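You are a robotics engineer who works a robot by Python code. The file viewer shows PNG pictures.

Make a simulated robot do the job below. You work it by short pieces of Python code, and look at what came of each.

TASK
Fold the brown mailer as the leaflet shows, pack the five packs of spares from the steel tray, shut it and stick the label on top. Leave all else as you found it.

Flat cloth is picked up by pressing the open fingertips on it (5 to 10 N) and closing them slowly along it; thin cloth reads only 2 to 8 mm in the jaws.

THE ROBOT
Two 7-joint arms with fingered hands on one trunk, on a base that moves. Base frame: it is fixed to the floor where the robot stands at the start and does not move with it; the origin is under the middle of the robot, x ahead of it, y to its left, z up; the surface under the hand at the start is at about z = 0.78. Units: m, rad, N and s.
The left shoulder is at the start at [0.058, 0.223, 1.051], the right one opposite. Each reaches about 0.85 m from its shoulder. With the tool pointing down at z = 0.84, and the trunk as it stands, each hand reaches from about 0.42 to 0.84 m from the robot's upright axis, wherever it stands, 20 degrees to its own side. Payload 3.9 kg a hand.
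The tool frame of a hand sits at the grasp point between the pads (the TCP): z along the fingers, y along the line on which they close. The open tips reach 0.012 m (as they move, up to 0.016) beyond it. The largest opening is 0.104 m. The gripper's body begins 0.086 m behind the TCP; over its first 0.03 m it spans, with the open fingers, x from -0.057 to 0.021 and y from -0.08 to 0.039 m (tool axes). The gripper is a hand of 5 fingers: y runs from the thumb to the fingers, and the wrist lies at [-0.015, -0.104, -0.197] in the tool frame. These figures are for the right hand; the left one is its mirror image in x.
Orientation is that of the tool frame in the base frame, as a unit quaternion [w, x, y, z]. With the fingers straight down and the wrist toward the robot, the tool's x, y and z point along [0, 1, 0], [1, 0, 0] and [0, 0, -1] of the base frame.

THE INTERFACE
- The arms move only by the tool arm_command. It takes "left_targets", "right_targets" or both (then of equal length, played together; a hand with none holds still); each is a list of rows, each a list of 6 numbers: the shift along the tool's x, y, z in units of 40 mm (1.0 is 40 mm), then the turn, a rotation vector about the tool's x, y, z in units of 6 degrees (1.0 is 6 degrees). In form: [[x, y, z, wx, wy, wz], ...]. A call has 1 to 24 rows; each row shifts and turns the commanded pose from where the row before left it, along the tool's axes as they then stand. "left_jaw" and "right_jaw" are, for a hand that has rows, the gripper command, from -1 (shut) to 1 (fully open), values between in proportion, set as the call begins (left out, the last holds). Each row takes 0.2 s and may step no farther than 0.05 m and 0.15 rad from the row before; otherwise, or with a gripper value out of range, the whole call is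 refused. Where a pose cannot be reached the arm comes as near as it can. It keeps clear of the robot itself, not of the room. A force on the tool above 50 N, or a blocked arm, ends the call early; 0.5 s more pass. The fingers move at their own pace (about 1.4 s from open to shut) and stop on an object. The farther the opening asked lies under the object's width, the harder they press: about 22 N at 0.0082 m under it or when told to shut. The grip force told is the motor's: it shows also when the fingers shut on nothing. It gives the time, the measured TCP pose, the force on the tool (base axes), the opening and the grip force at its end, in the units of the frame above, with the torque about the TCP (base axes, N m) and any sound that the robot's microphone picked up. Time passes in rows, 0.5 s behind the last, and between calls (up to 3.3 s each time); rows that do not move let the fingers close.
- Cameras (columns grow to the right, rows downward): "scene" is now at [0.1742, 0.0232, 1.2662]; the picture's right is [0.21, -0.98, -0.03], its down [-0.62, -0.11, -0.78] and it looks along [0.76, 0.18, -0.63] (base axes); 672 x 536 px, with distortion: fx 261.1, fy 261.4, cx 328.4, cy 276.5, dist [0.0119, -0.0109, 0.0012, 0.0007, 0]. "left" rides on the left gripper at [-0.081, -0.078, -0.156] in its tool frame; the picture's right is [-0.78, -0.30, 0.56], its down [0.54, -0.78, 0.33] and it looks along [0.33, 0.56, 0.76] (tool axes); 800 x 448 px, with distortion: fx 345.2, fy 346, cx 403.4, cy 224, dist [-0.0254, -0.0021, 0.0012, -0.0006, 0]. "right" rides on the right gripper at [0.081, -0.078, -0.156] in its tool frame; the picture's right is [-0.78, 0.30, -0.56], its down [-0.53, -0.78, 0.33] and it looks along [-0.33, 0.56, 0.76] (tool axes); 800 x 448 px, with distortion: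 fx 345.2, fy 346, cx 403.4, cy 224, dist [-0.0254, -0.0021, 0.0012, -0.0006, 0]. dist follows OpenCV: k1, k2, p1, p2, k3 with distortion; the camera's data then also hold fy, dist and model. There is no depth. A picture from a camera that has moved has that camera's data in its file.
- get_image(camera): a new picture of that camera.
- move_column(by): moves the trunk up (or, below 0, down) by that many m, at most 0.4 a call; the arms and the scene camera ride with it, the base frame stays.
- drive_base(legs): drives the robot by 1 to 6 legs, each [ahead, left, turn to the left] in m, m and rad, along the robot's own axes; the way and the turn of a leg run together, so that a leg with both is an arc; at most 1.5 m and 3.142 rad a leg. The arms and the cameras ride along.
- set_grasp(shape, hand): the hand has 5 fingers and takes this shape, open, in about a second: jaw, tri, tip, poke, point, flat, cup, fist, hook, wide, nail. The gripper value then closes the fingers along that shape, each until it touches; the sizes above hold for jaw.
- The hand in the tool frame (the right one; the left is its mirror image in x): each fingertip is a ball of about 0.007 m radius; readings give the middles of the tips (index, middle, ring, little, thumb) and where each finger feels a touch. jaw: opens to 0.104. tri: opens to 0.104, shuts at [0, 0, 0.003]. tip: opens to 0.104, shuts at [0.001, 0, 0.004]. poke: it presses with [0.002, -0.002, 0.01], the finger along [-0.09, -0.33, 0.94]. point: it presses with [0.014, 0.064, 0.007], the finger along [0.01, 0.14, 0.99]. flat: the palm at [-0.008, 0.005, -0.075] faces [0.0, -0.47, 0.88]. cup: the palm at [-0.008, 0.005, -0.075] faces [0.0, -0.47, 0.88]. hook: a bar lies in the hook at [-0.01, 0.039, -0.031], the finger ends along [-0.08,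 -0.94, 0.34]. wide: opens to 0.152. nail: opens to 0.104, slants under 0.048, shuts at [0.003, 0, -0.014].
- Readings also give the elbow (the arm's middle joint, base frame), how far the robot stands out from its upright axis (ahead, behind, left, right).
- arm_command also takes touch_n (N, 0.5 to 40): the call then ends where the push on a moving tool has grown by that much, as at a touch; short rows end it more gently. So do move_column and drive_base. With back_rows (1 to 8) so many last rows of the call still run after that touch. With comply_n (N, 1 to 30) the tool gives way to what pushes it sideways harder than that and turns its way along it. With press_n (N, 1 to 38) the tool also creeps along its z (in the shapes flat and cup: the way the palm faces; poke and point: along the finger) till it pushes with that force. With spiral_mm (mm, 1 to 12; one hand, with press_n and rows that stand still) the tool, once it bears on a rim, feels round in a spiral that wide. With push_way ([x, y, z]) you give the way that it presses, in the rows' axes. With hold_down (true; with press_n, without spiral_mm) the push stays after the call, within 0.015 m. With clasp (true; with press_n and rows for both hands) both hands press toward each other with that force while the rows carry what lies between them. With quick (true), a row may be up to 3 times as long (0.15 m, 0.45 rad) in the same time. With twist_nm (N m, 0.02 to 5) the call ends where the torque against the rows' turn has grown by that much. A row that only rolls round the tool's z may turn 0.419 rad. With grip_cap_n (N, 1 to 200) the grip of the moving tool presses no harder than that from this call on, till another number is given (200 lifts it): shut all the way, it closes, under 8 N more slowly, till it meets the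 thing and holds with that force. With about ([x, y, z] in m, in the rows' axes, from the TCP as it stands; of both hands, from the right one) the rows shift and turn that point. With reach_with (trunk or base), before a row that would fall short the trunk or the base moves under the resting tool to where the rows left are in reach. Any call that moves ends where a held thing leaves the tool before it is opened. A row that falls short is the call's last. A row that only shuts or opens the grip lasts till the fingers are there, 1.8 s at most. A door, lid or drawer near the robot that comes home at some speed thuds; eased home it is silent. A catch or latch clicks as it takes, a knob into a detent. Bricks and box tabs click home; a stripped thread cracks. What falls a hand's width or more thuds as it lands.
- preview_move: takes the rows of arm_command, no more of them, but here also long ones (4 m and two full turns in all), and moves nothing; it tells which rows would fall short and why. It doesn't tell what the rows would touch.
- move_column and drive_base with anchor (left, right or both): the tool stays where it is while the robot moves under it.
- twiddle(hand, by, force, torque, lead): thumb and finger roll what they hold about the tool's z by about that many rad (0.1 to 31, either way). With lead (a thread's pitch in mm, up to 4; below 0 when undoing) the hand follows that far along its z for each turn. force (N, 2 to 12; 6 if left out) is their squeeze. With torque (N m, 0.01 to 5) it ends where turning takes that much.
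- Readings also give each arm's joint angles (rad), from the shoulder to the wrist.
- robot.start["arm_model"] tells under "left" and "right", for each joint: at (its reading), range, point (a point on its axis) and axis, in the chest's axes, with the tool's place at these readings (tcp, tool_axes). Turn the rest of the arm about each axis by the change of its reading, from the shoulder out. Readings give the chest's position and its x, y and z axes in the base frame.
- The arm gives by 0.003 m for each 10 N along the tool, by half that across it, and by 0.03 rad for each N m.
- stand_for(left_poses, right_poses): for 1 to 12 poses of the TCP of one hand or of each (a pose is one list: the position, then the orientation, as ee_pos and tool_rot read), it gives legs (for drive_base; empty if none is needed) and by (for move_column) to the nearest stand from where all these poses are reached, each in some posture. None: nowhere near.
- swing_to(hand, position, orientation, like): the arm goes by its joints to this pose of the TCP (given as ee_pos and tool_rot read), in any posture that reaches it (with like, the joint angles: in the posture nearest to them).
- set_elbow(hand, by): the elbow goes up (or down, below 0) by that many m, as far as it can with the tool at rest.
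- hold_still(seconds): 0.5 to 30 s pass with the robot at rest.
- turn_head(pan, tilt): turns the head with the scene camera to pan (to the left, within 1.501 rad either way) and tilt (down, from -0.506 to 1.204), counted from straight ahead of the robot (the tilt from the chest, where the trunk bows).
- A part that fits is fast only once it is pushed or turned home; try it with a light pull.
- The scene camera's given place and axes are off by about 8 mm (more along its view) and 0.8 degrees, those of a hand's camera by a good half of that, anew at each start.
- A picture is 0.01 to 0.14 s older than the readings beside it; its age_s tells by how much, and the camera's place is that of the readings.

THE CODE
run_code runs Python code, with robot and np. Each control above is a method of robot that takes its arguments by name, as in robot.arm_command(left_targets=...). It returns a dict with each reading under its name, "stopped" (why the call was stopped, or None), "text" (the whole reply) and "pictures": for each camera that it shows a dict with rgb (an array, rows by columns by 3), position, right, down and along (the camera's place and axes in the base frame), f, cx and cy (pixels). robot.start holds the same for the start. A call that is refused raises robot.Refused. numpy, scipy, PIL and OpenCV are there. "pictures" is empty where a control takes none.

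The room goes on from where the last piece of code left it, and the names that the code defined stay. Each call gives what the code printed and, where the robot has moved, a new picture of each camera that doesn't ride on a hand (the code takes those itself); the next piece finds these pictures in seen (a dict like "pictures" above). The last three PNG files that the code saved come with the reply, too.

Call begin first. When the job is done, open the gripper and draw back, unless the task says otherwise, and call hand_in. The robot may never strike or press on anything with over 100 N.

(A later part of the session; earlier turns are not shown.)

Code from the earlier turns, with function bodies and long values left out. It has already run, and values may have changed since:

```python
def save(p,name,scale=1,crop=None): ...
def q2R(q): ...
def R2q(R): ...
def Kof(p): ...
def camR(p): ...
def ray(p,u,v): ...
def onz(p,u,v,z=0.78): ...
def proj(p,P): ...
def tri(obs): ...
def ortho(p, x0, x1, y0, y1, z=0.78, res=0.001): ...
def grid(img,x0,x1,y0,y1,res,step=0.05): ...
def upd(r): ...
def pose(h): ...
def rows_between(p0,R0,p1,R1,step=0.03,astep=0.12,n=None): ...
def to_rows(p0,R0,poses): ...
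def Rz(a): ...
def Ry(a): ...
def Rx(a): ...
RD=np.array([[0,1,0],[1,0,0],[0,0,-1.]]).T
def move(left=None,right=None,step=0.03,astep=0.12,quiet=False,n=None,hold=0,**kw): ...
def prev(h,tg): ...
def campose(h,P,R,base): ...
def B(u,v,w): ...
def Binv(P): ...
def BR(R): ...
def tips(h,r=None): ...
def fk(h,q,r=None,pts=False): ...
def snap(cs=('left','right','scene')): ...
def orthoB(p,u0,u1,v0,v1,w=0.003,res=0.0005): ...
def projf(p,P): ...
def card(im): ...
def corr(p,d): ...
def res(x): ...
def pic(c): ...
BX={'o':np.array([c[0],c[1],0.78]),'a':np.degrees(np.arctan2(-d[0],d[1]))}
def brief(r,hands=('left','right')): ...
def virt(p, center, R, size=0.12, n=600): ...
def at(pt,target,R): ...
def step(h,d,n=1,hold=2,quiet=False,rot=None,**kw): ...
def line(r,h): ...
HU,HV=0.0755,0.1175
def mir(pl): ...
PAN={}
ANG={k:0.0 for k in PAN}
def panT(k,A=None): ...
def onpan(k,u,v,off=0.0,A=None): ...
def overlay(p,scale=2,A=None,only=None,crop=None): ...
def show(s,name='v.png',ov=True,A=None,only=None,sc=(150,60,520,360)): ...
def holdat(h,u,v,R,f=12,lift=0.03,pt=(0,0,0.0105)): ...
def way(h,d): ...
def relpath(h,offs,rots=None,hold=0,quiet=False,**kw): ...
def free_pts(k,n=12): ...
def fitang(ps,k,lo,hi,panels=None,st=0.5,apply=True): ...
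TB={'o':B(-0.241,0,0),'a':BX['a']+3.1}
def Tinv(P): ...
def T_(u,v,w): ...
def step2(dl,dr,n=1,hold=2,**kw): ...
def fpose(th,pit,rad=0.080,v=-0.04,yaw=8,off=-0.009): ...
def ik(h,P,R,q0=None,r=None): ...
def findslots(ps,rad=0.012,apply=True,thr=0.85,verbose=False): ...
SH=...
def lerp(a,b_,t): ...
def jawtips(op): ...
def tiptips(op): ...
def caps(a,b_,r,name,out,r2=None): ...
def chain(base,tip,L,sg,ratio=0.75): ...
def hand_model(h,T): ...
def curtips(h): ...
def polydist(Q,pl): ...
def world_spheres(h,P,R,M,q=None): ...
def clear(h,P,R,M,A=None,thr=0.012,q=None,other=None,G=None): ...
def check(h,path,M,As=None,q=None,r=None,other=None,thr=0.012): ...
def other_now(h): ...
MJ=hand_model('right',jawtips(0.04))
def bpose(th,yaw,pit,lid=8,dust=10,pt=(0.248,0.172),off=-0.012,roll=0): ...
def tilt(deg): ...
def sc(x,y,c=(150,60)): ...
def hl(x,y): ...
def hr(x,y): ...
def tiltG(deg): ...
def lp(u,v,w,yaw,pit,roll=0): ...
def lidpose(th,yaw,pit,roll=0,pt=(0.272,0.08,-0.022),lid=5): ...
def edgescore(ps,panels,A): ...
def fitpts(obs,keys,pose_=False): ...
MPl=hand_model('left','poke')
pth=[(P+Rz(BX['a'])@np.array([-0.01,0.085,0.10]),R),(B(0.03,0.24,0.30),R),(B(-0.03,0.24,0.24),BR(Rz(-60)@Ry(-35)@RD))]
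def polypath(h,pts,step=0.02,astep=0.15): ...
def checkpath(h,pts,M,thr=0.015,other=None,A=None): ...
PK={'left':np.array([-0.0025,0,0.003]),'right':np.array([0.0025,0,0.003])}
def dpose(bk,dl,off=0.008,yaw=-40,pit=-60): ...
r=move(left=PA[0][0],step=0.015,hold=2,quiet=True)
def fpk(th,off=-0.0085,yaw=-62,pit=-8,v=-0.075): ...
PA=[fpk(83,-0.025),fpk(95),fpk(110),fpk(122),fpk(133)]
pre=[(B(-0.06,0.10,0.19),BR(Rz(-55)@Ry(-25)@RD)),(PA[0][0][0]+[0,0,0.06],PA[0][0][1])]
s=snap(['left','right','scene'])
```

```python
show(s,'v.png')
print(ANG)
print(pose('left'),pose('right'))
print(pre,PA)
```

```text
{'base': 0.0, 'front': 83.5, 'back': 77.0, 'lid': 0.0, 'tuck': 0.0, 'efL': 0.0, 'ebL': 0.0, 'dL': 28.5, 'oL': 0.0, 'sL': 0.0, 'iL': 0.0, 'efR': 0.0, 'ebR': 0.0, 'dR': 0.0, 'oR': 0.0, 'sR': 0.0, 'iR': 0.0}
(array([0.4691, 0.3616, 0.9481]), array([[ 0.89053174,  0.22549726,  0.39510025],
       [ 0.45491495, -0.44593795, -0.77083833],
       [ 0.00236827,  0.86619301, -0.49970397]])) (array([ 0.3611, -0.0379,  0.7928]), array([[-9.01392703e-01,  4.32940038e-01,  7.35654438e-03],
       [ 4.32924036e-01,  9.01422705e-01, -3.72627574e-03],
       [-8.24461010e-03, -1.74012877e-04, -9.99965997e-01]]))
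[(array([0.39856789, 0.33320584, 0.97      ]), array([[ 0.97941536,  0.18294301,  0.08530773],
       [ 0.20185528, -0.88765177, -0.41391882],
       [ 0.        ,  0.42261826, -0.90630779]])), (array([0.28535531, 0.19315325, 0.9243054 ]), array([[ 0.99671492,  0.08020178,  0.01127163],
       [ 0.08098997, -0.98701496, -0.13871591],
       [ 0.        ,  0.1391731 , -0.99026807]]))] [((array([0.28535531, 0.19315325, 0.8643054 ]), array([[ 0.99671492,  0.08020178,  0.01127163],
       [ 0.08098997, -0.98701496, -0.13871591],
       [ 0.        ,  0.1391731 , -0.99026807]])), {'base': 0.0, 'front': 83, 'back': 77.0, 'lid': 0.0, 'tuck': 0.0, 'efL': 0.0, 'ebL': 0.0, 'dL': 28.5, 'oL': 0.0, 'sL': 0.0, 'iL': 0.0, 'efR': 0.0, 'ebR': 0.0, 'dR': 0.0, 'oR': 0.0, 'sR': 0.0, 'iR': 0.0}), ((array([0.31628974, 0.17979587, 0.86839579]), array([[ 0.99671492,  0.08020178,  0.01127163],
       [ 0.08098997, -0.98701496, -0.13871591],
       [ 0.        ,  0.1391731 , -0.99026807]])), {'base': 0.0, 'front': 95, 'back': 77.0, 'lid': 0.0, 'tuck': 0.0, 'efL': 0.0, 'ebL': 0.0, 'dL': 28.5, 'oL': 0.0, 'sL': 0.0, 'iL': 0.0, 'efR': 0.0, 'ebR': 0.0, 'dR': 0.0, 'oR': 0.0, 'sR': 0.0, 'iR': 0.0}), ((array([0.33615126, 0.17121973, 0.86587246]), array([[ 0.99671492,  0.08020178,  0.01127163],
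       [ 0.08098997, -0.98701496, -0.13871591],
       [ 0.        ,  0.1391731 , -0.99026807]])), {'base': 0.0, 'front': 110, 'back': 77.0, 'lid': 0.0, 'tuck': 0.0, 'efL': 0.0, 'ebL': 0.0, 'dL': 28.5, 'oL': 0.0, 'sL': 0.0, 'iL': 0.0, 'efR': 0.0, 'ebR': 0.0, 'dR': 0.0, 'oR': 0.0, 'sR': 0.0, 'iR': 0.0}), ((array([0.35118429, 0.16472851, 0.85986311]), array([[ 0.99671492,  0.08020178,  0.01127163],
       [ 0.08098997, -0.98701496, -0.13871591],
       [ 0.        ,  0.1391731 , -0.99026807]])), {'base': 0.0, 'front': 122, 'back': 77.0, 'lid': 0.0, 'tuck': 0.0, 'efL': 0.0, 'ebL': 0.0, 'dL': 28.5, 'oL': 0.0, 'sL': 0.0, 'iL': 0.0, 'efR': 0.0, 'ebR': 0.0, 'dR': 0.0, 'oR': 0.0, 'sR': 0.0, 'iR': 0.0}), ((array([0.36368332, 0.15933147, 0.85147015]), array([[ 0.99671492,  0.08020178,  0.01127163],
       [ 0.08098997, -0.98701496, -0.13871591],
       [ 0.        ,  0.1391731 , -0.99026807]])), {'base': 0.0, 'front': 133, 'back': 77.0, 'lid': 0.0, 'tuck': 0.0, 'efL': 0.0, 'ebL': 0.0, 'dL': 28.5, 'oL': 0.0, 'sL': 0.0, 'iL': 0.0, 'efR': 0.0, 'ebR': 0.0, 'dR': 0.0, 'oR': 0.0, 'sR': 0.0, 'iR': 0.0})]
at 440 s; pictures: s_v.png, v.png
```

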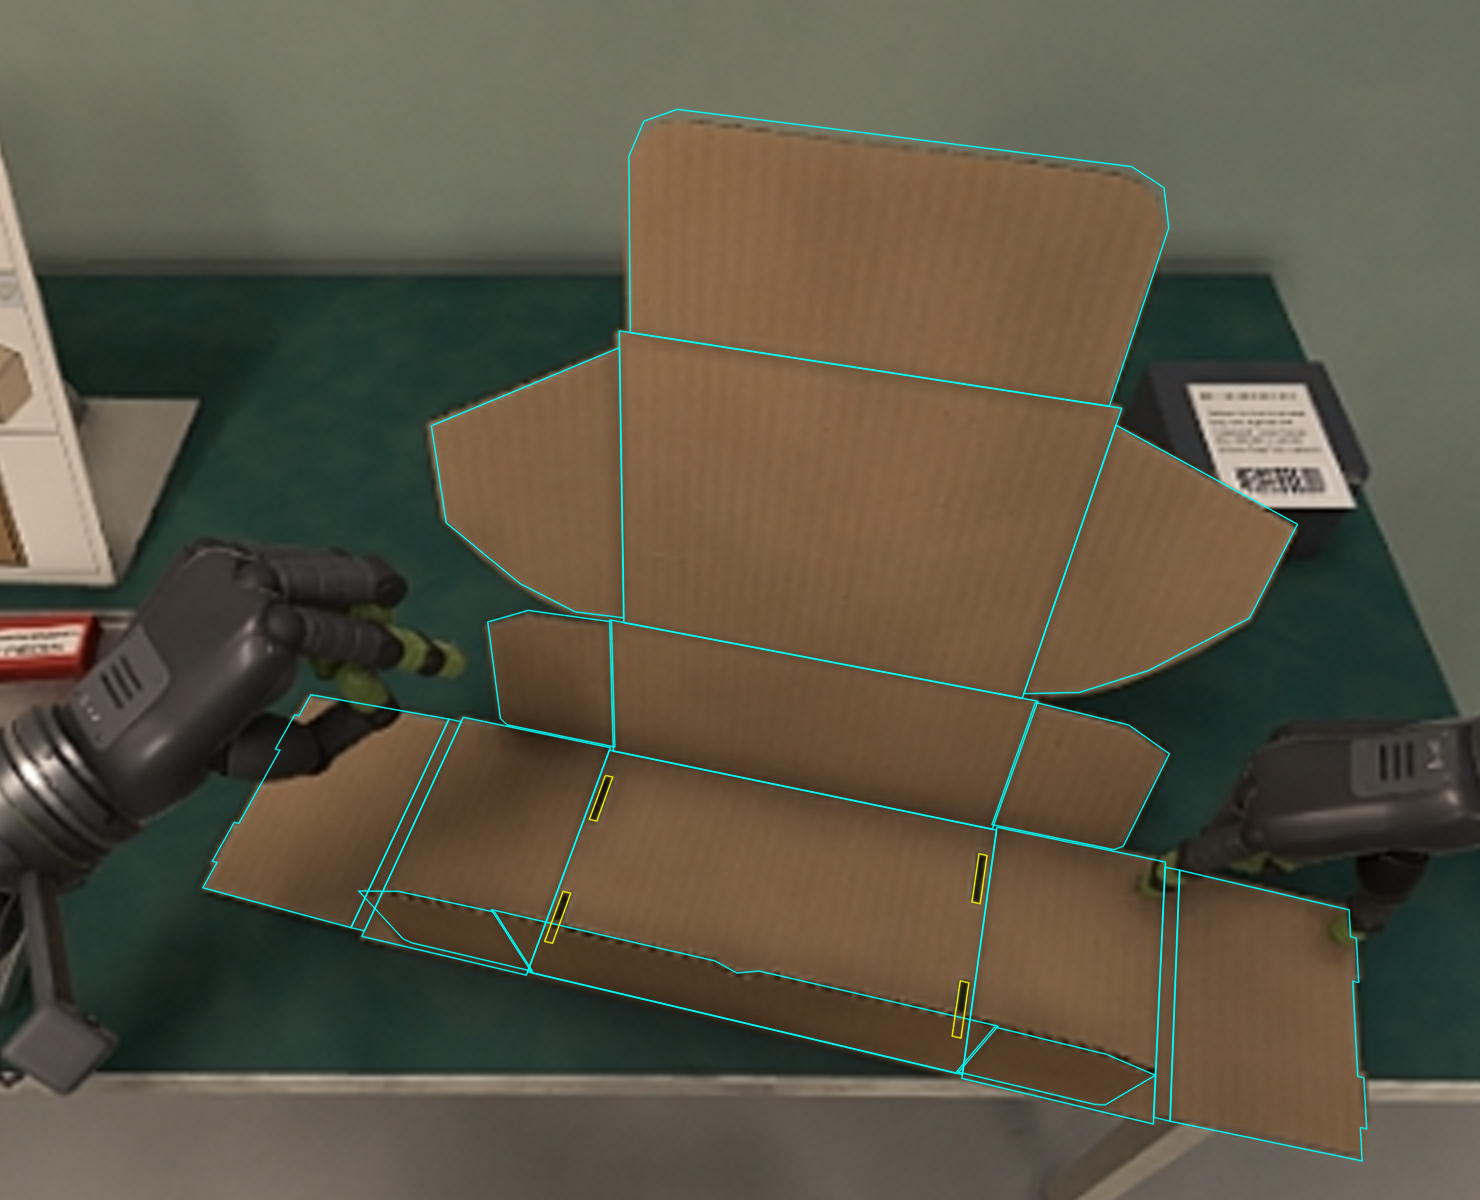

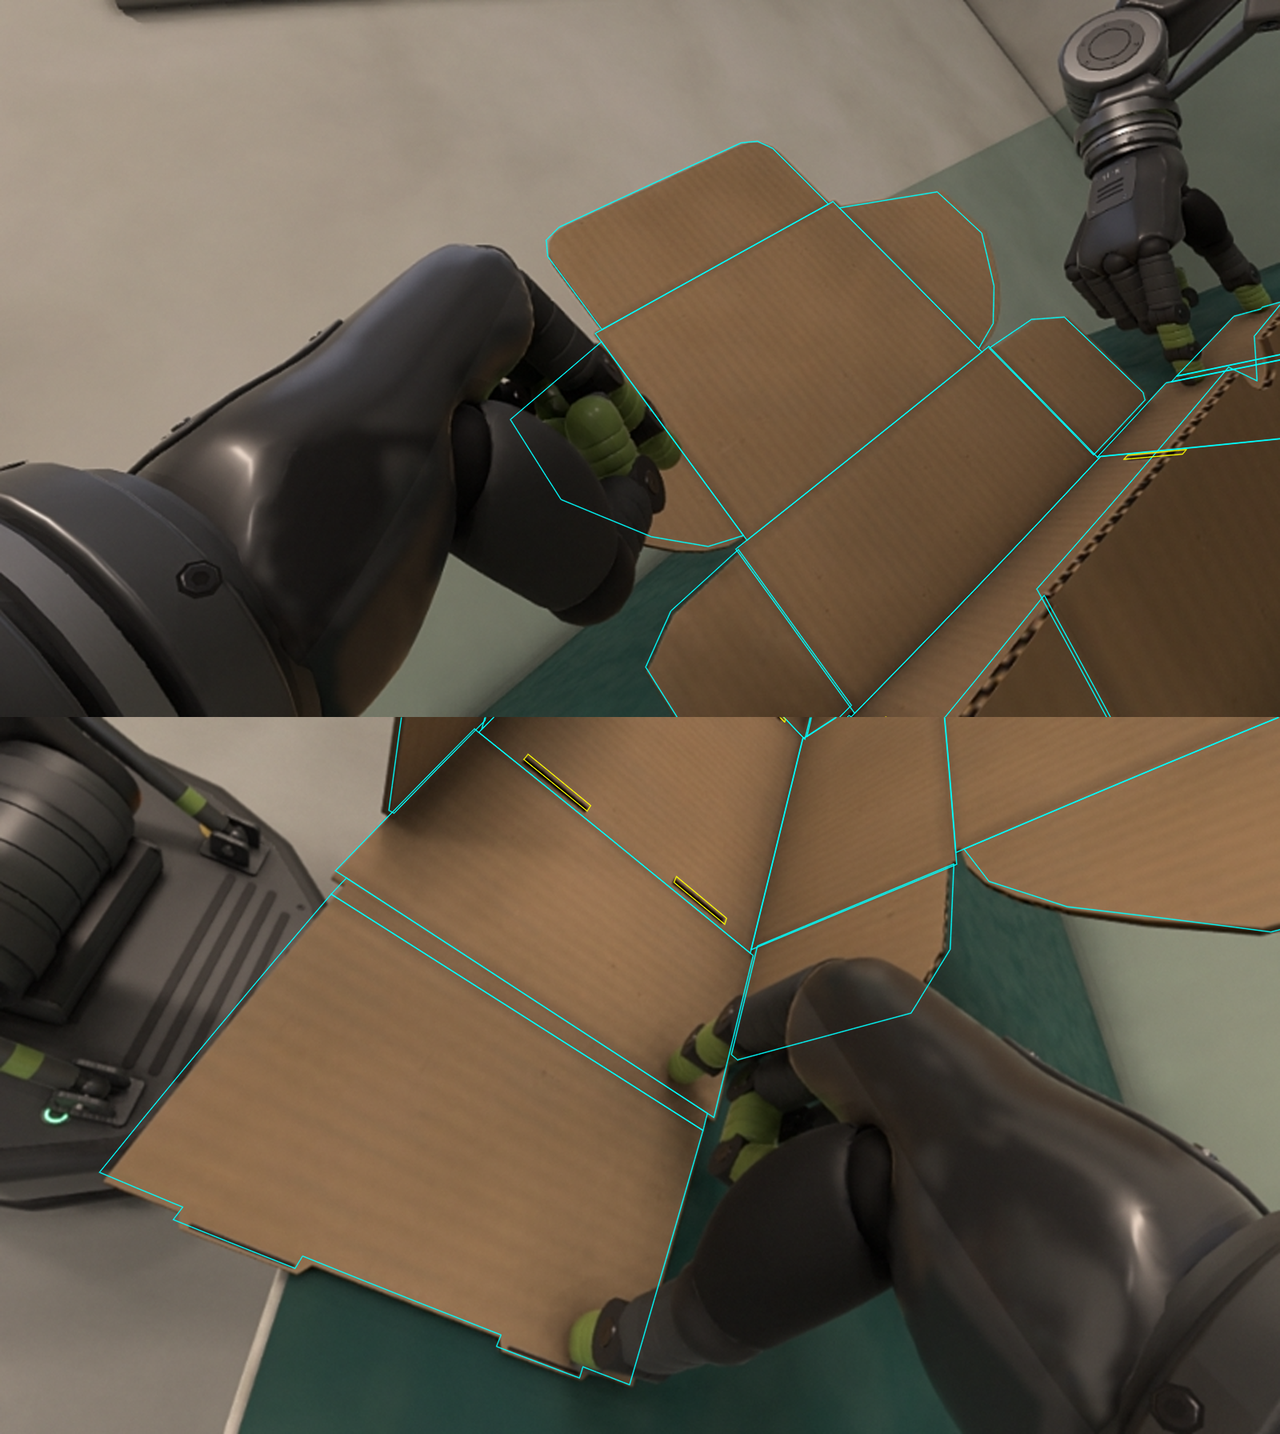

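```python
print(Binv(PA[0][0][0]),Binv(PA[4][0][0]))
r=move(left=pre+[PA[0][0]],step=0.025,hold=1)
for k in range(1,5):
    r=move(left=PA[k][0],step=0.008,hold=2)
s=snap(); show(s,'v.png',A=dict(ANG,front=133))
```

```text
[-0.10841745 -0.07345767  0.0843054 ] [-0.02309929 -0.07345767  0.07147015]
t=443.9 stopped=None
 left tcp=[-0.1101 -0.0709  0.0828] idx=[-0.1121 -0.0728  0.0807] thb=[-0.1192 -0.0666  0.1229] F=[-0.9 -1.   0.8] op=0.0000 gf=0.1
  right_still pressing with: 13
  right_touch: [[0.0032, 0.0561, 0.01], None, None, None, [0.0031, -0.057, 0.01]]
t=445.3 stopped=None
 left tcp=[-0.0743 -0.0748  0.0895] idx=[-0.0763 -0.0767  0.0874] thb=[-0.0834 -0.0705  0.1296] F=[-0.4  0.1 -0.1] op=0.0000 gf=0.0
  left_touch: [[0.0028, 0.0067, 0.0031], None, None, None, None]
  right_still pressing with: 13
  right_touch: [[0.0017, 0.0561, 0.0109], None, None, None, [0.0033, -0.0573, 0.01]]
t=446.8 stopped=None
 left tcp=[-0.0522 -0.0732  0.0866] idx=[-0.0541 -0.074   0.0837] thb=[-0.0615 -0.0688  0.1266] F=[-1.1  0.1  0.1] op=0.0000 gf=0.1
  left_touch: [[0.0028, 0.0027, 0.0091], None, None, None, None]
  right_still pressing with: 13
  right_touch: [[0.0019, 0.0563, 0.0104], None, None, None, [0.0037, -0.0567, 0.0102]]
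t=447.9 stopped=None
 left tcp=[-0.0381 -0.074   0.0795] idx=[-0.0391 -0.0753  0.0771] thb=[-0.0474 -0.0697  0.1195] F=[-1.6  1.3  1.1] op=0.0000 gf=0.1
  left_touch: [[0.0026, 0.0028, 0.01], None, None, None, None]
  right_still pressing with: 13
  right_touch: [[0.002, 0.055, 0.0094], None, None, None, [0.0035, -0.0572, 0.0099]]
t=449.0 stopped=None
 left tcp=[-0.0227 -0.0748  0.07  ] idx=[-0.0241 -0.0773  0.0672] thb=[-0.0316 -0.0702  0.1101] F=[-3.3  0.2  1.6] op=0.0000 gf=0.1
  left_touch: [[0.0031, 0.0032, 0.009], None, None, None, None]
  right_still pressing with: 13
  right_touch: [[0.0018, 0.056, 0.01], None, None, None, [0.0031, -0.0571, 0.0104]]
at 449 s; pictures: scene, s_v.png, v.png
```

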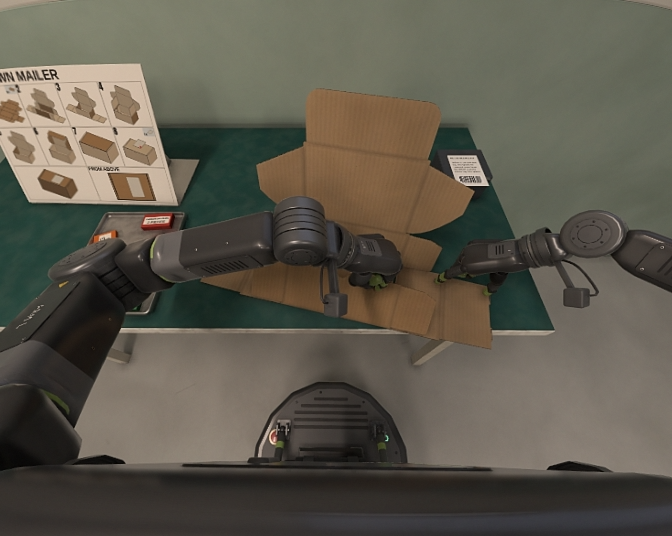

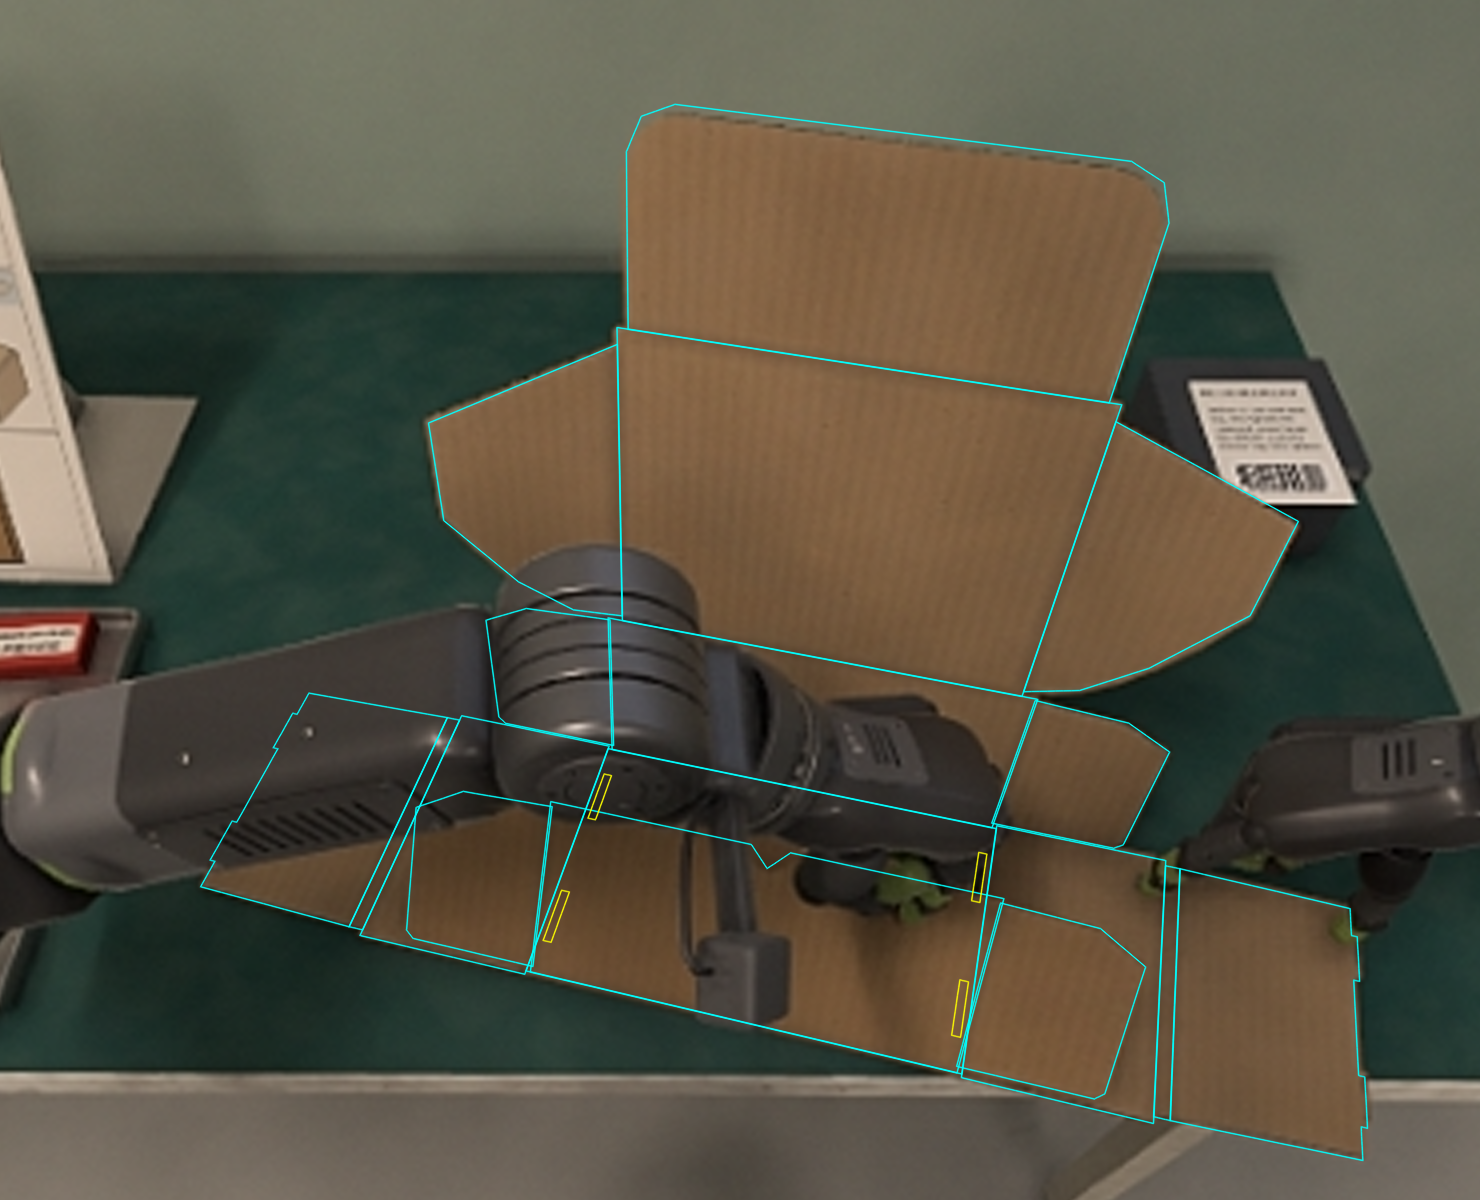

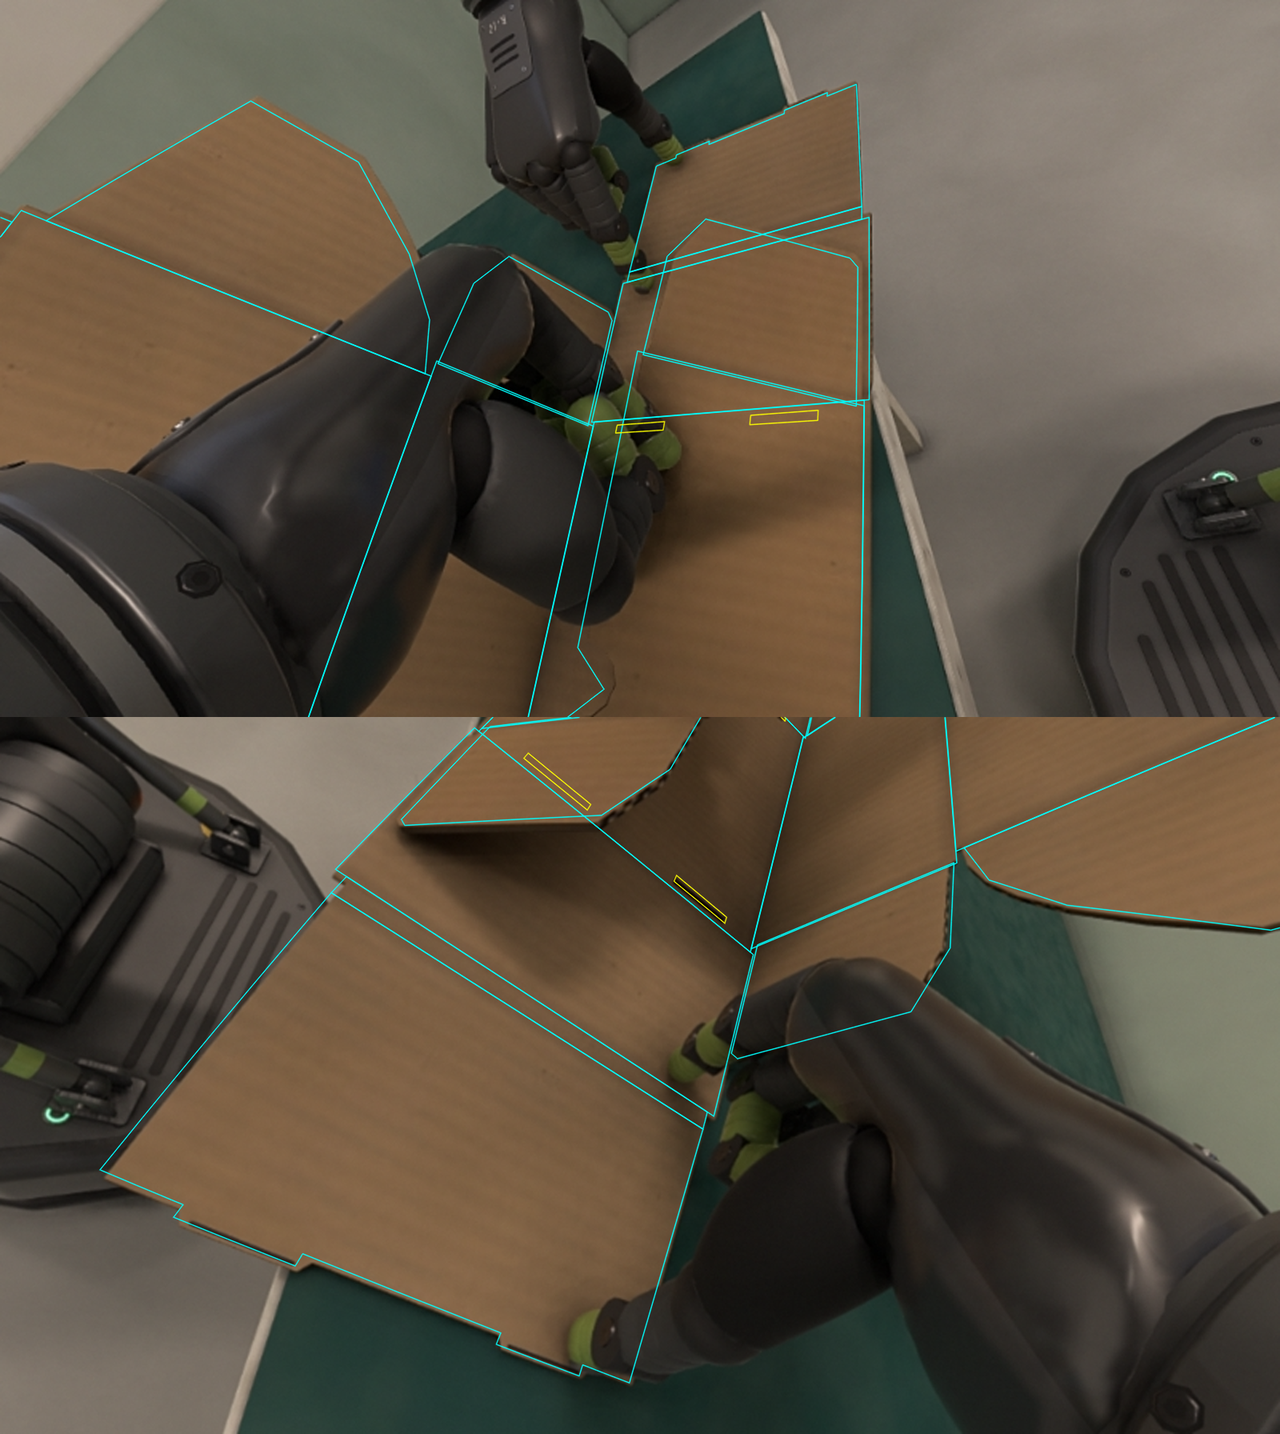

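```python
A0=dict(ANG)
print(fitang(s,'front',115,140,['front','efL','efR'],apply=False))
r=move(left=[fpk(110),fpk(95),fpk(83,-0.025)],step=0.012,hold=2)
s=snap(); print(fitang(s,'front',80,105,['front','efL','efR'])); show(s,'v.png')
```

```text
front -> 135.0 score 30.0 median 26.7
135.0
Traceback (most recent call last):
  File "code81", line 3, in <module>
    r=move(left=[fpk(110),fpk(95),fpk(83,-0.025)],step=0.012,hold=2)
  File "code4", line 12, in move
    tg={h:(np.array(T[h][i][0],float),T[h][i][1] if T[h][i][1] is not None else last[h][1]) for h in T}
           ~~~~~~~~^^^^^^^^^^^^^^^^^^
ValueError: setting an array element with a sequence. The requested array has an inhomogeneous shape after 2 dimensions. The detected shape was (2, 3) + inhomogeneous part.
at 449 s; pictures: none, as the robot has not moved
```

```python
r=move(left=[fpk(110)[0],fpk(95)[0],fpk(83,-0.025)[0]],step=0.012,hold=2)
s=snap(); print(fitang(s,'front',80,105,['front','efL','efR'])); show(s,'v.png')
```

```text
t=451.1 stopped=None
 left tcp=[-0.108  -0.0723  0.0842] idx=[-0.1093 -0.0747  0.0814] thb=[-0.1173 -0.0682  0.1243] F=[ 0.1 -0.4  0. ] op=0.0000 gf=0.0
  right_still pressing with: 13
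  right_touch: [[0.0025, 0.0558, 0.0096], None, None, None, [0.003, -0.0574, 0.0099]]
front -> 96.0 score 25.5 median 17.0
96.0
at 451 s; pictures: scene, s_v.png, v.png
```

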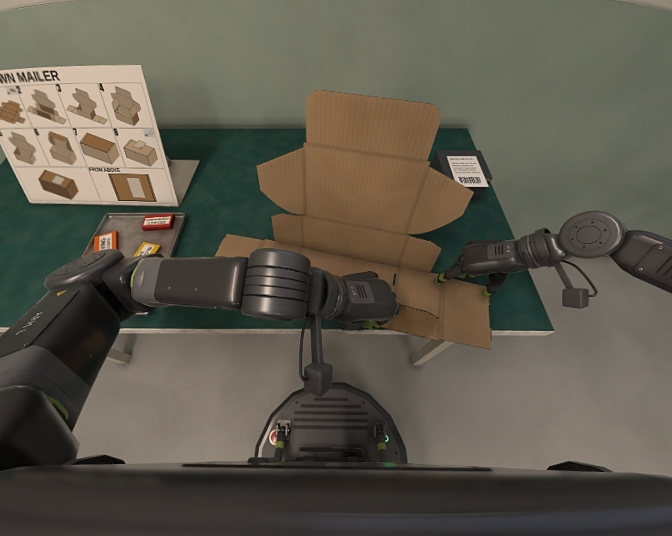

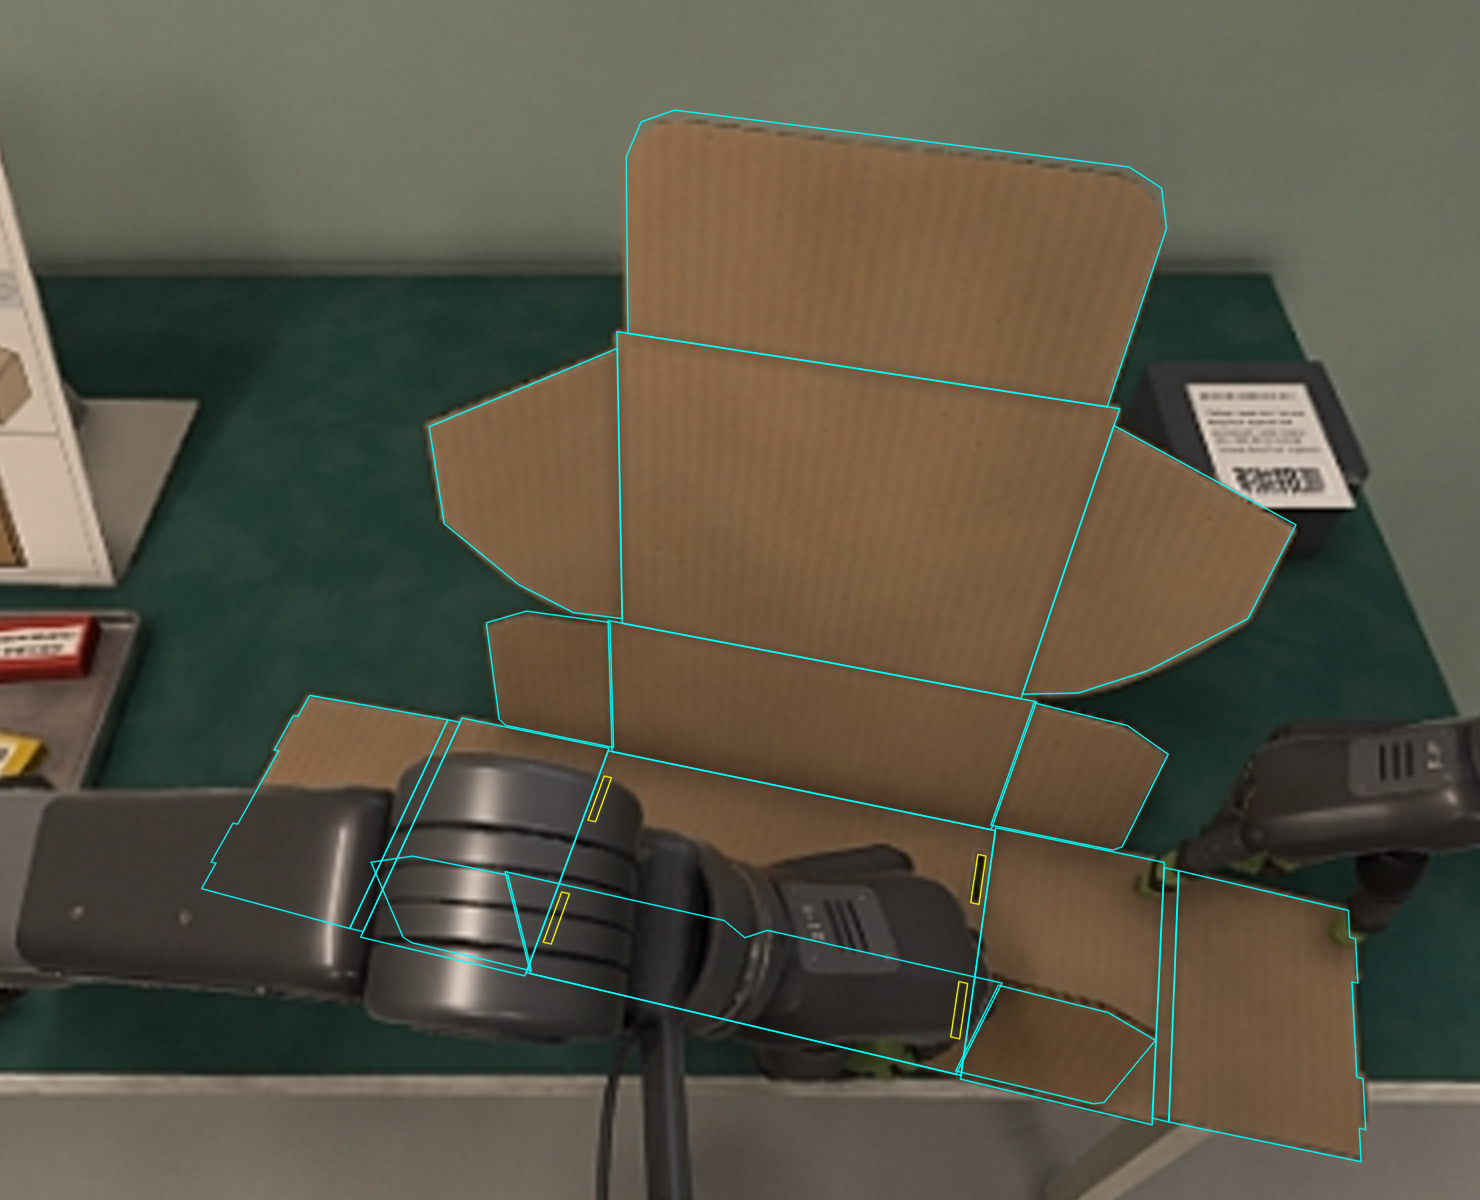

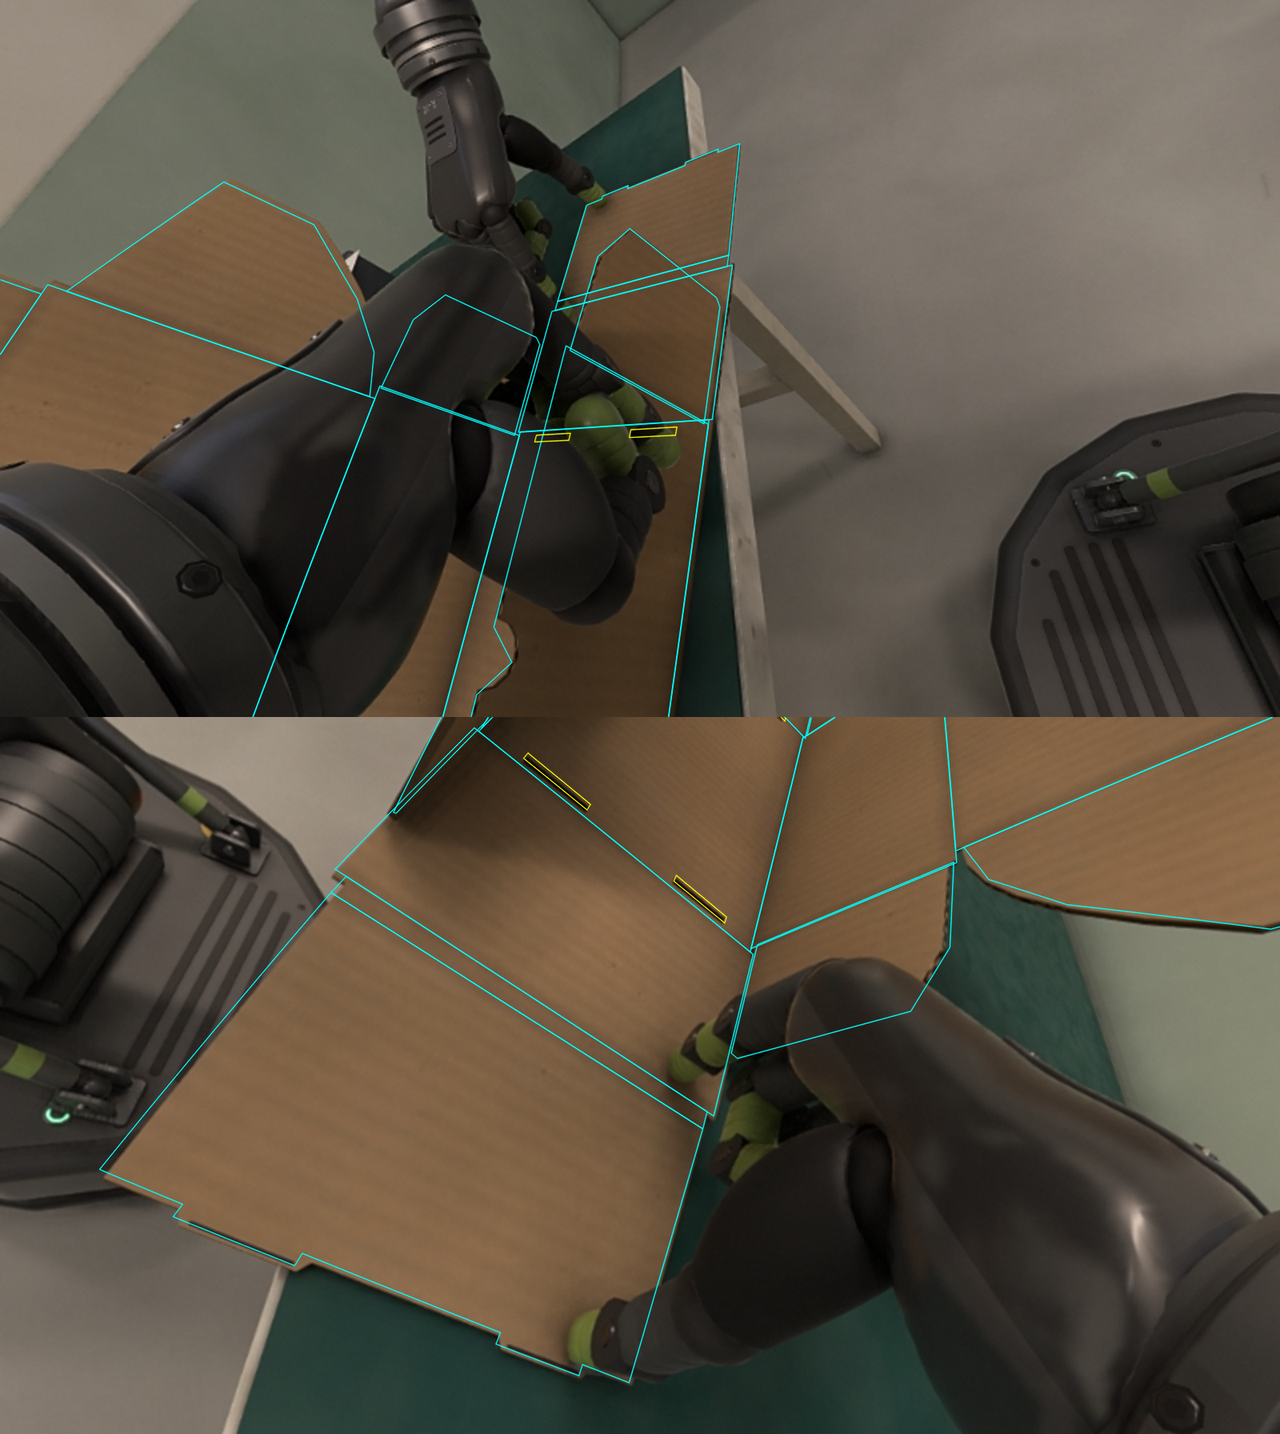

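```python
for k,v in PAN.items(): print(k,v)
print(panT('dL'))
print(onpan('dL',0.272,0.165), B(0,0,0), BX, TB)
print(SH.keys()); print(PK, RD)
print(type(MJ), type(MPl))
r=move(left=[(pose('left')[0]+np.array([0,0,0.07]),pose('left')[1])],step=0.02,hold=1)
print(r.keys())
```

```text
base (None, None, None, [(0.0755, 0.1175), (0.0755, -0.1175), (-0.0755, -0.1175), (-0.0755, 0.1175)])
front ('base', (-0.0755, 0), (-1, 0), [(-0.0755, 0.115), (-0.1715, 0.115), (-0.1715, 0.01), (-0.161, 0), (-0.1715, -0.01), (-0.1715, -0.115), (-0.0755, -0.115)])
back ('base', (0.0755, 0), (1, 0), [(0.0755, 0.115), (0.17, 0.115), (0.17, -0.115), (0.0755, -0.115)])
lid ('back', (0.17, 0), (1, 0), [(0.17, 0.107), (0.32, 0.107), (0.32, -0.107), (0.17, -0.107)])
tuck ('lid', (0.32, 0), (1, 0), [(0.32, 0.102), (0.385, 0.102), (0.397, 0.096), (0.402, 0.083), (0.402, -0.083), (0.397, -0.096), (0.385, -0.102), (0.32, -0.102)])
efL ('front', (0, 0.114), (0, 1), [(-0.079, 0.114), (-0.079, 0.183), (-0.083, 0.187), (-0.153, 0.187), (-0.167, 0.162), (-0.169, 0.114)])
ebL ('back', (0, 0.114), (0, 1), [(0.079, 0.114), (0.079, 0.183), (0.083, 0.187), (0.153, 0.187), (0.166, 0.162), (0.169, 0.114)])
dL ('lid', (0, 0.107), (0, 1), [(0.173, 0.107), (0.18, 0.133), (0.2, 0.16), (0.237, 0.192), (0.284, 0.192), (0.313, 0.107)])
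oL ('base', (0, 0.1175), (0, 1), [(0.0775, 0.1175), (0.0775, 0.213), (-0.0775, 0.213), (-0.0775, 0.1175)])
sL ('oL', (0, 0.213), (0, 1), [(0.074, 0.213), (0.074, 0.221), (-0.074, 0.221), (-0.074, 0.213)])
iL ('sL', (0, 0.221), (0, 1), [(0.074, 0.221), (0.071, 0.3125), (0.054, 0.3125), (0.054, 0.3155), (0.027, 0.3155), (0.027, 0.3125), (-0.027, 0.3125), (-0.027, 0.3155), (-0.054, 0.3155), (-0.054, 0.3125), (-0.071, 0.3125), (-0.074, 0.221)])
efR ('front', (0, -0.114), (0, -1), [(-0.079, -0.114), (-0.079, -0.183), (-0.083, -0.187), (-0.153, -0.187), (-0.167, -0.162), (-0.169, -0.114)])
ebR ('back', (0, -0.114), (0, -1), [(0.079, -0.114), (0.079, -0.183), (0.083, -0.187), (0.153, -0.187), (0.166, -0.162), (0.169, -0.114)])
dR ('lid', (0, -0.107), (0, -1), [(0.173, -0.107), (0.18, -0.133), (0.2, -0.16), (0.237, -0.192), (0.284, -0.192), (0.313, -0.107)])
oR ('base', (0, -0.1175), (0, -1), [(0.0775, -0.1175), (0.0775, -0.213), (-0.0775, -0.213), (-0.0775, -0.1175)])
sR ('oR', (0, -0.213), (0, -1), [(0.074, -0.213), (0.074, -0.221), (-0.074, -0.221), (-0.074, -0.213)])
iR ('sR', (0, -0.221), (0, -1), [(0.074, -0.221), (0.071, -0.3125), (0.054, -0.3125), (0.054, -0.3155), (0.027, -0.3155), (0.027, -0.3125), (-0.027, -0.3125), (-0.027, -0.3155), (-0.054, -0.3155), (-0.054, -0.3125), (-0.071, -0.3125), (-0.074, -0.221)])
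(array([[ 0.22495105, -0.46492921, -0.85629309],
       [ 0.        ,  0.87881711, -0.47715876],
       [ 0.97437006,  0.10733737,  0.19769084]]), array([ 0.10997621,  0.01392089, -0.08344542]))
[0.09273699 0.15797139 0.19968928] [0.41401012 0.21761372 0.78      ] {'o': array([0.41401012, 0.21761372, 0.78      ]), 'a': np.float64(-23.354528429857584)} {'o': array([0.31652708, 0.26488547, 0.78      ]), 'a': np.float64(-9.75445996641505)}
dict_keys(['jaw', 'jaw0', 'poke', 'point', 'flat', 'hook', 'nail', 'tip'])
{'left': array([-0.0025,  0.    ,  0.003 ]), 'right': array([0.0025, 0.    , 0.003 ])} [[ 0.  1.  0.]
 [ 1.  0.  0.]
 [ 0.  0. -1.]]
<class 'tuple'> <class 'tuple'>
t=452.4 stopped=None
 left tcp=[-0.1096 -0.0706  0.1545] idx=[-0.1109 -0.073   0.1517] thb=[-0.1189 -0.0665  0.1946] F=[ 0.1 -0.6  0.4] op=0.0000 gf=0.1
  right_still pressing with: 13
  right_touch: [[0.0023, 0.056, 0.0101], None, None, None, [0.0034, -0.0566, 0.0104]]
dict_keys(['stopped', 'text', 'time', 'left_ee_pos', 'left_tool_rot', 'left_contact_force', 'left_wrist_torque', 'left_opening', 'left_finger_force', 'left_shape', 'left_fingertips', 'left_joint angles', 'left_elbow', 'right_ee_pos', 'right_tool_rot', 'right_contact_force', 'right_still pressing with', 'right_wrist_torque', 'right_opening', 'right_finger_force', 'right_shape', 'right_fingertips', 'right_touch', 'right_joint angles', 'right_elbow', "left joints allow a turn about the tool's z of", 'trunk travel left (down, up)', 'robot x, y, heading', 'stands out', 'chest position', 'chest axes', 'head pan, tilt', 'pictures'])
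at 452 s; pictures: scene
```

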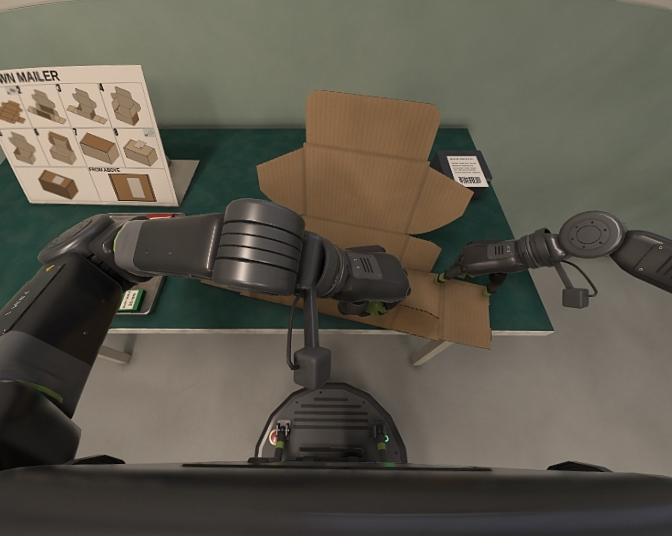

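```python
def panpose(k,p,Rf,A=None):
    R,t=panT(k,A); return (B(*(R@np.array(p,float)+t)),BR(R@Rf))
def axes(y,z):
    y=np.array(y,float);z=np.array(z,float);z/=np.linalg.norm(z);y=y-z*(y@z);y/=np.linalg.norm(y)
    return np.column_stack([np.cross(y,z),y,z])
Rh=axes([0,0,-1],[0,-1,0])
def dgrip(bk,dl,v=0.135,u=0.25,g=0,tw=0):
    A=dict(ANG,back=bk,dL=dl)
    return panpose('dL',(u,v,0),Rh@Ry(g)@Rx(tw),A),A
x=dgrip(77,28.5)
print(ik('left',*x[0]))
print(clear('left',x[0][0],x[0][1],MJ,A=x[1]))
for g in (-30,0,30):
    print('g',g)
    q=None
    for bk,dl in [(77,28.5),(77,0),(77,-22),(90,-10),(110,-10),(126,-10)]:
        (P,R),A=dgrip(bk,dl,g=g)
        o=ik('left',P,R,q); print(bk,dl,np.round(Binv(P),3),[np.round(a,3) for a in o]); q=o[0]
```

```text
(array([ 0.31705913,  0.2962703 , -0.1247169 ,  2.04317018,  0.86410519,
       -0.91093559,  1.2881472 ]), np.float64(2.746070728723313e-06), np.float64(3.60649140401785e-05))

g -30
77 28.5 [0.103 0.133 0.175] [array([ 0.143,  0.157, -0.134,  1.901,  1.386, -0.399,  0.882]), np.float64(0.0), np.float64(0.0)]
77 0 [0.117 0.135 0.172] [array([ 0.391,  0.15 , -0.018,  1.503,  1.882, -0.991,  0.626]), np.float64(0.0), np.float64(0.0)]
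77 -22 [0.127 0.132 0.169] [array([ 0.66 ,  0.139, -0.052,  1.038,  2.044, -1.414,  0.549]), np.float64(0.0), np.float64(0.0)]
90 -10 [0.082 0.134 0.176] [array([ 0.452,  0.1  ,  0.059,  1.344,  2.034, -1.308,  0.379]), np.float64(0.0), np.float64(0.0)]
110 -10 [0.022 0.134 0.168] [array([ 0.398,  0.054,  0.134,  1.337,  2.148, -1.532,  0.052]), np.float64(0.0), np.float64(0.0)]
126 -10 [-0.022  0.134  0.147] [array([ 0.383,  0.033,  0.169,  1.28 ,  2.212, -1.743, -0.208]), np.float64(0.0), np.float64(0.0)]
g 0
77 28.5 [0.103 0.133 0.175] [array([ 0.317,  0.296, -0.125,  2.043,  0.864, -0.911,  1.288]), np.float64(0.0), np.float64(0.0)]
77 0 [0.117 0.135 0.172] [array([ 0.563,  0.231, -0.011,  1.554,  1.495, -1.275,  0.715]), np.float64(0.0), np.float64(0.0)]
77 -22 [0.127 0.132 0.169] [array([ 0.846,  0.174, -0.036,  1.013,  1.679, -1.625,  0.42 ]), np.float64(0.0), np.float64(0.0)]
90 -10 [0.082 0.134 0.176] [array([ 0.563,  0.165,  0.094,  1.485,  1.637, -1.46 ,  0.407]), np.float64(0.0), np.float64(0.0)]
110 -10 [0.022 0.134 0.168] [array([ 0.401,  0.112,  0.206,  1.627,  1.763, -1.515,  0.069]), np.float64(0.0), np.float64(0.0)]
126 -10 [-0.022  0.134  0.147] [array([ 0.299,  0.062,  0.283,  1.654,  1.87 , -1.614, -0.245]), np.float64(0.0), np.float64(0.0)]
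g 30
77 28.5 [0.103 0.133 0.175] [array([ 0.766,  0.639, -0.538,  2.038,  0.848, -1.222,  1.533]), np.float64(0.0), np.float64(0.0)]
77 0 [0.117 0.135 0.172] [array([ 0.833,  0.498, -0.392,  1.597,  1.406, -1.307,  0.771]), np.float64(0.0), np.float64(0.0)]
77 -22 [0.127 0.132 0.169] [array([ 1.022,  0.338, -0.39 ,  1.115,  1.617, -1.581,  0.31 ]), np.float64(0.0), np.float64(0.0)]
90 -10 [0.082 0.134 0.176] [array([ 0.709,  0.452, -0.229,  1.663,  1.496, -1.356,  0.457]), np.float64(0.0), np.float64(0.0)]
110 -10 [0.022 0.134 0.168] [array([ 0.39 ,  0.447, -0.03 ,  1.945,  1.546, -1.22 ,  0.155]), np.float64(0.0), np.float64(0.0)]
126 -10 [-0.022  0.134  0.147] [array([ 0.143,  0.353,  0.125,  2.047,  1.664, -1.178, -0.246]), np.float64(0.0), np.float64(0.0)]
at 452 s; pictures: none, as the robot has not moved
```

```python
MJl=hand_model('left','jaw'); MJl0=hand_model('left','jaw0'); MJl3=hand_model('left',jawtips(0.05))
for g in (-25,0):
    print('g',g, np.round(BR(np.eye(3)).T@dgrip(77,28.5,g=g)[0][1][:,2],2))
    q=None
    for bk,dl in [(77,28.5),(77,0),(77,-22),(90,-10),(110,-10),(126,-10)]:
        (P,R),A=dgrip(bk,dl,g=g)
        q=ik('left',P,R,q)[0]
        print(bk,dl,clear('left',P,R,MJl0,A=A,thr=0.02,q=q))
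    (P,R),A=dgrip(77,28.5,g=g)
    for d in (0.1,0.05,0.02,0): print('appr',d,clear('left',P-d*R[:,2],R,MJl3,A=A,thr=0.015))
```

```text
g -25 [ 0.52 -0.8   0.31]
77 28.5 thumb3/dL:-4 middle3/dL:1 index3/dL:1 ring3/dL:2 little3/dL:4 index2/dL:8 little2/dL:9
77 0 thumb3/dL:-4 middle3/dL:1 index3/dL:1 ring3/dL:2 little3/dL:4 index2/dL:8 little2/dL:9
77 -22 thumb3/dL:-4 index3/dL:1 middle3/dL:1 ring3/dL:2 little3/dL:4 index2/dL:8 little2/dL:9
90 -10 thumb3/dL:-4 middle3/dL:1 index3/dL:1 ring3/dL:2 little3/dL:4 forearm/table:7 index2/dL:8
110 -10 forearm/table:-8 thumb3/dL:-4 wrist/iL:-2 middle3/dL:1 index3/dL:1 ring3/dL:2 forearm/iL:2
126 -10 wrist/iL:-28 wrist/table:-26 forearm/iL:-20 thumb3/dL:-4 index3/dL:1 middle3/dL:1 ring3/dL:2
appr 0.1 
appr 0.05 
appr 0.02 little1/ebL:15
appr 0 wrist/efL:12 little1/ebL:13
g 0 [ 0.46 -0.88 -0.11]
77 28.5 thumb3/dL:-4 middle3/dL:1 index3/dL:1 ring3/dL:2 little3/dL:4 index2/dL:8 little2/dL:9
77 0 thumb3/dL:-4 index3/dL:1 middle3/dL:1 ring3/dL:2 little3/dL:4 index2/dL:8 little2/dL:9
77 -22 thumb3/dL:-4 index3/dL:1 middle3/dL:1 ring3/dL:2 little3/dL:4 index2/dL:8 little2/dL:9
90 -10 thumb3/dL:-4 index3/dL:1 middle3/dL:1 ring3/dL:2 little3/dL:4 index2/dL:8 little2/dL:9
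110 -10 thumb3/dL:-4 index3/dL:1 middle3/dL:1 ring3/dL:2 little3/dL:4 index2/dL:8 little2/dL:9
126 -10 thumb3/dL:-4 index3/dL:1 middle3/dL:1 ring3/dL:2 little3/dL:4 index2/dL:8 little2/dL:9
appr 0.1 
appr 0.05 
appr 0.02 
appr 0
at 452 s; pictures: none, as the robot has not moved
```

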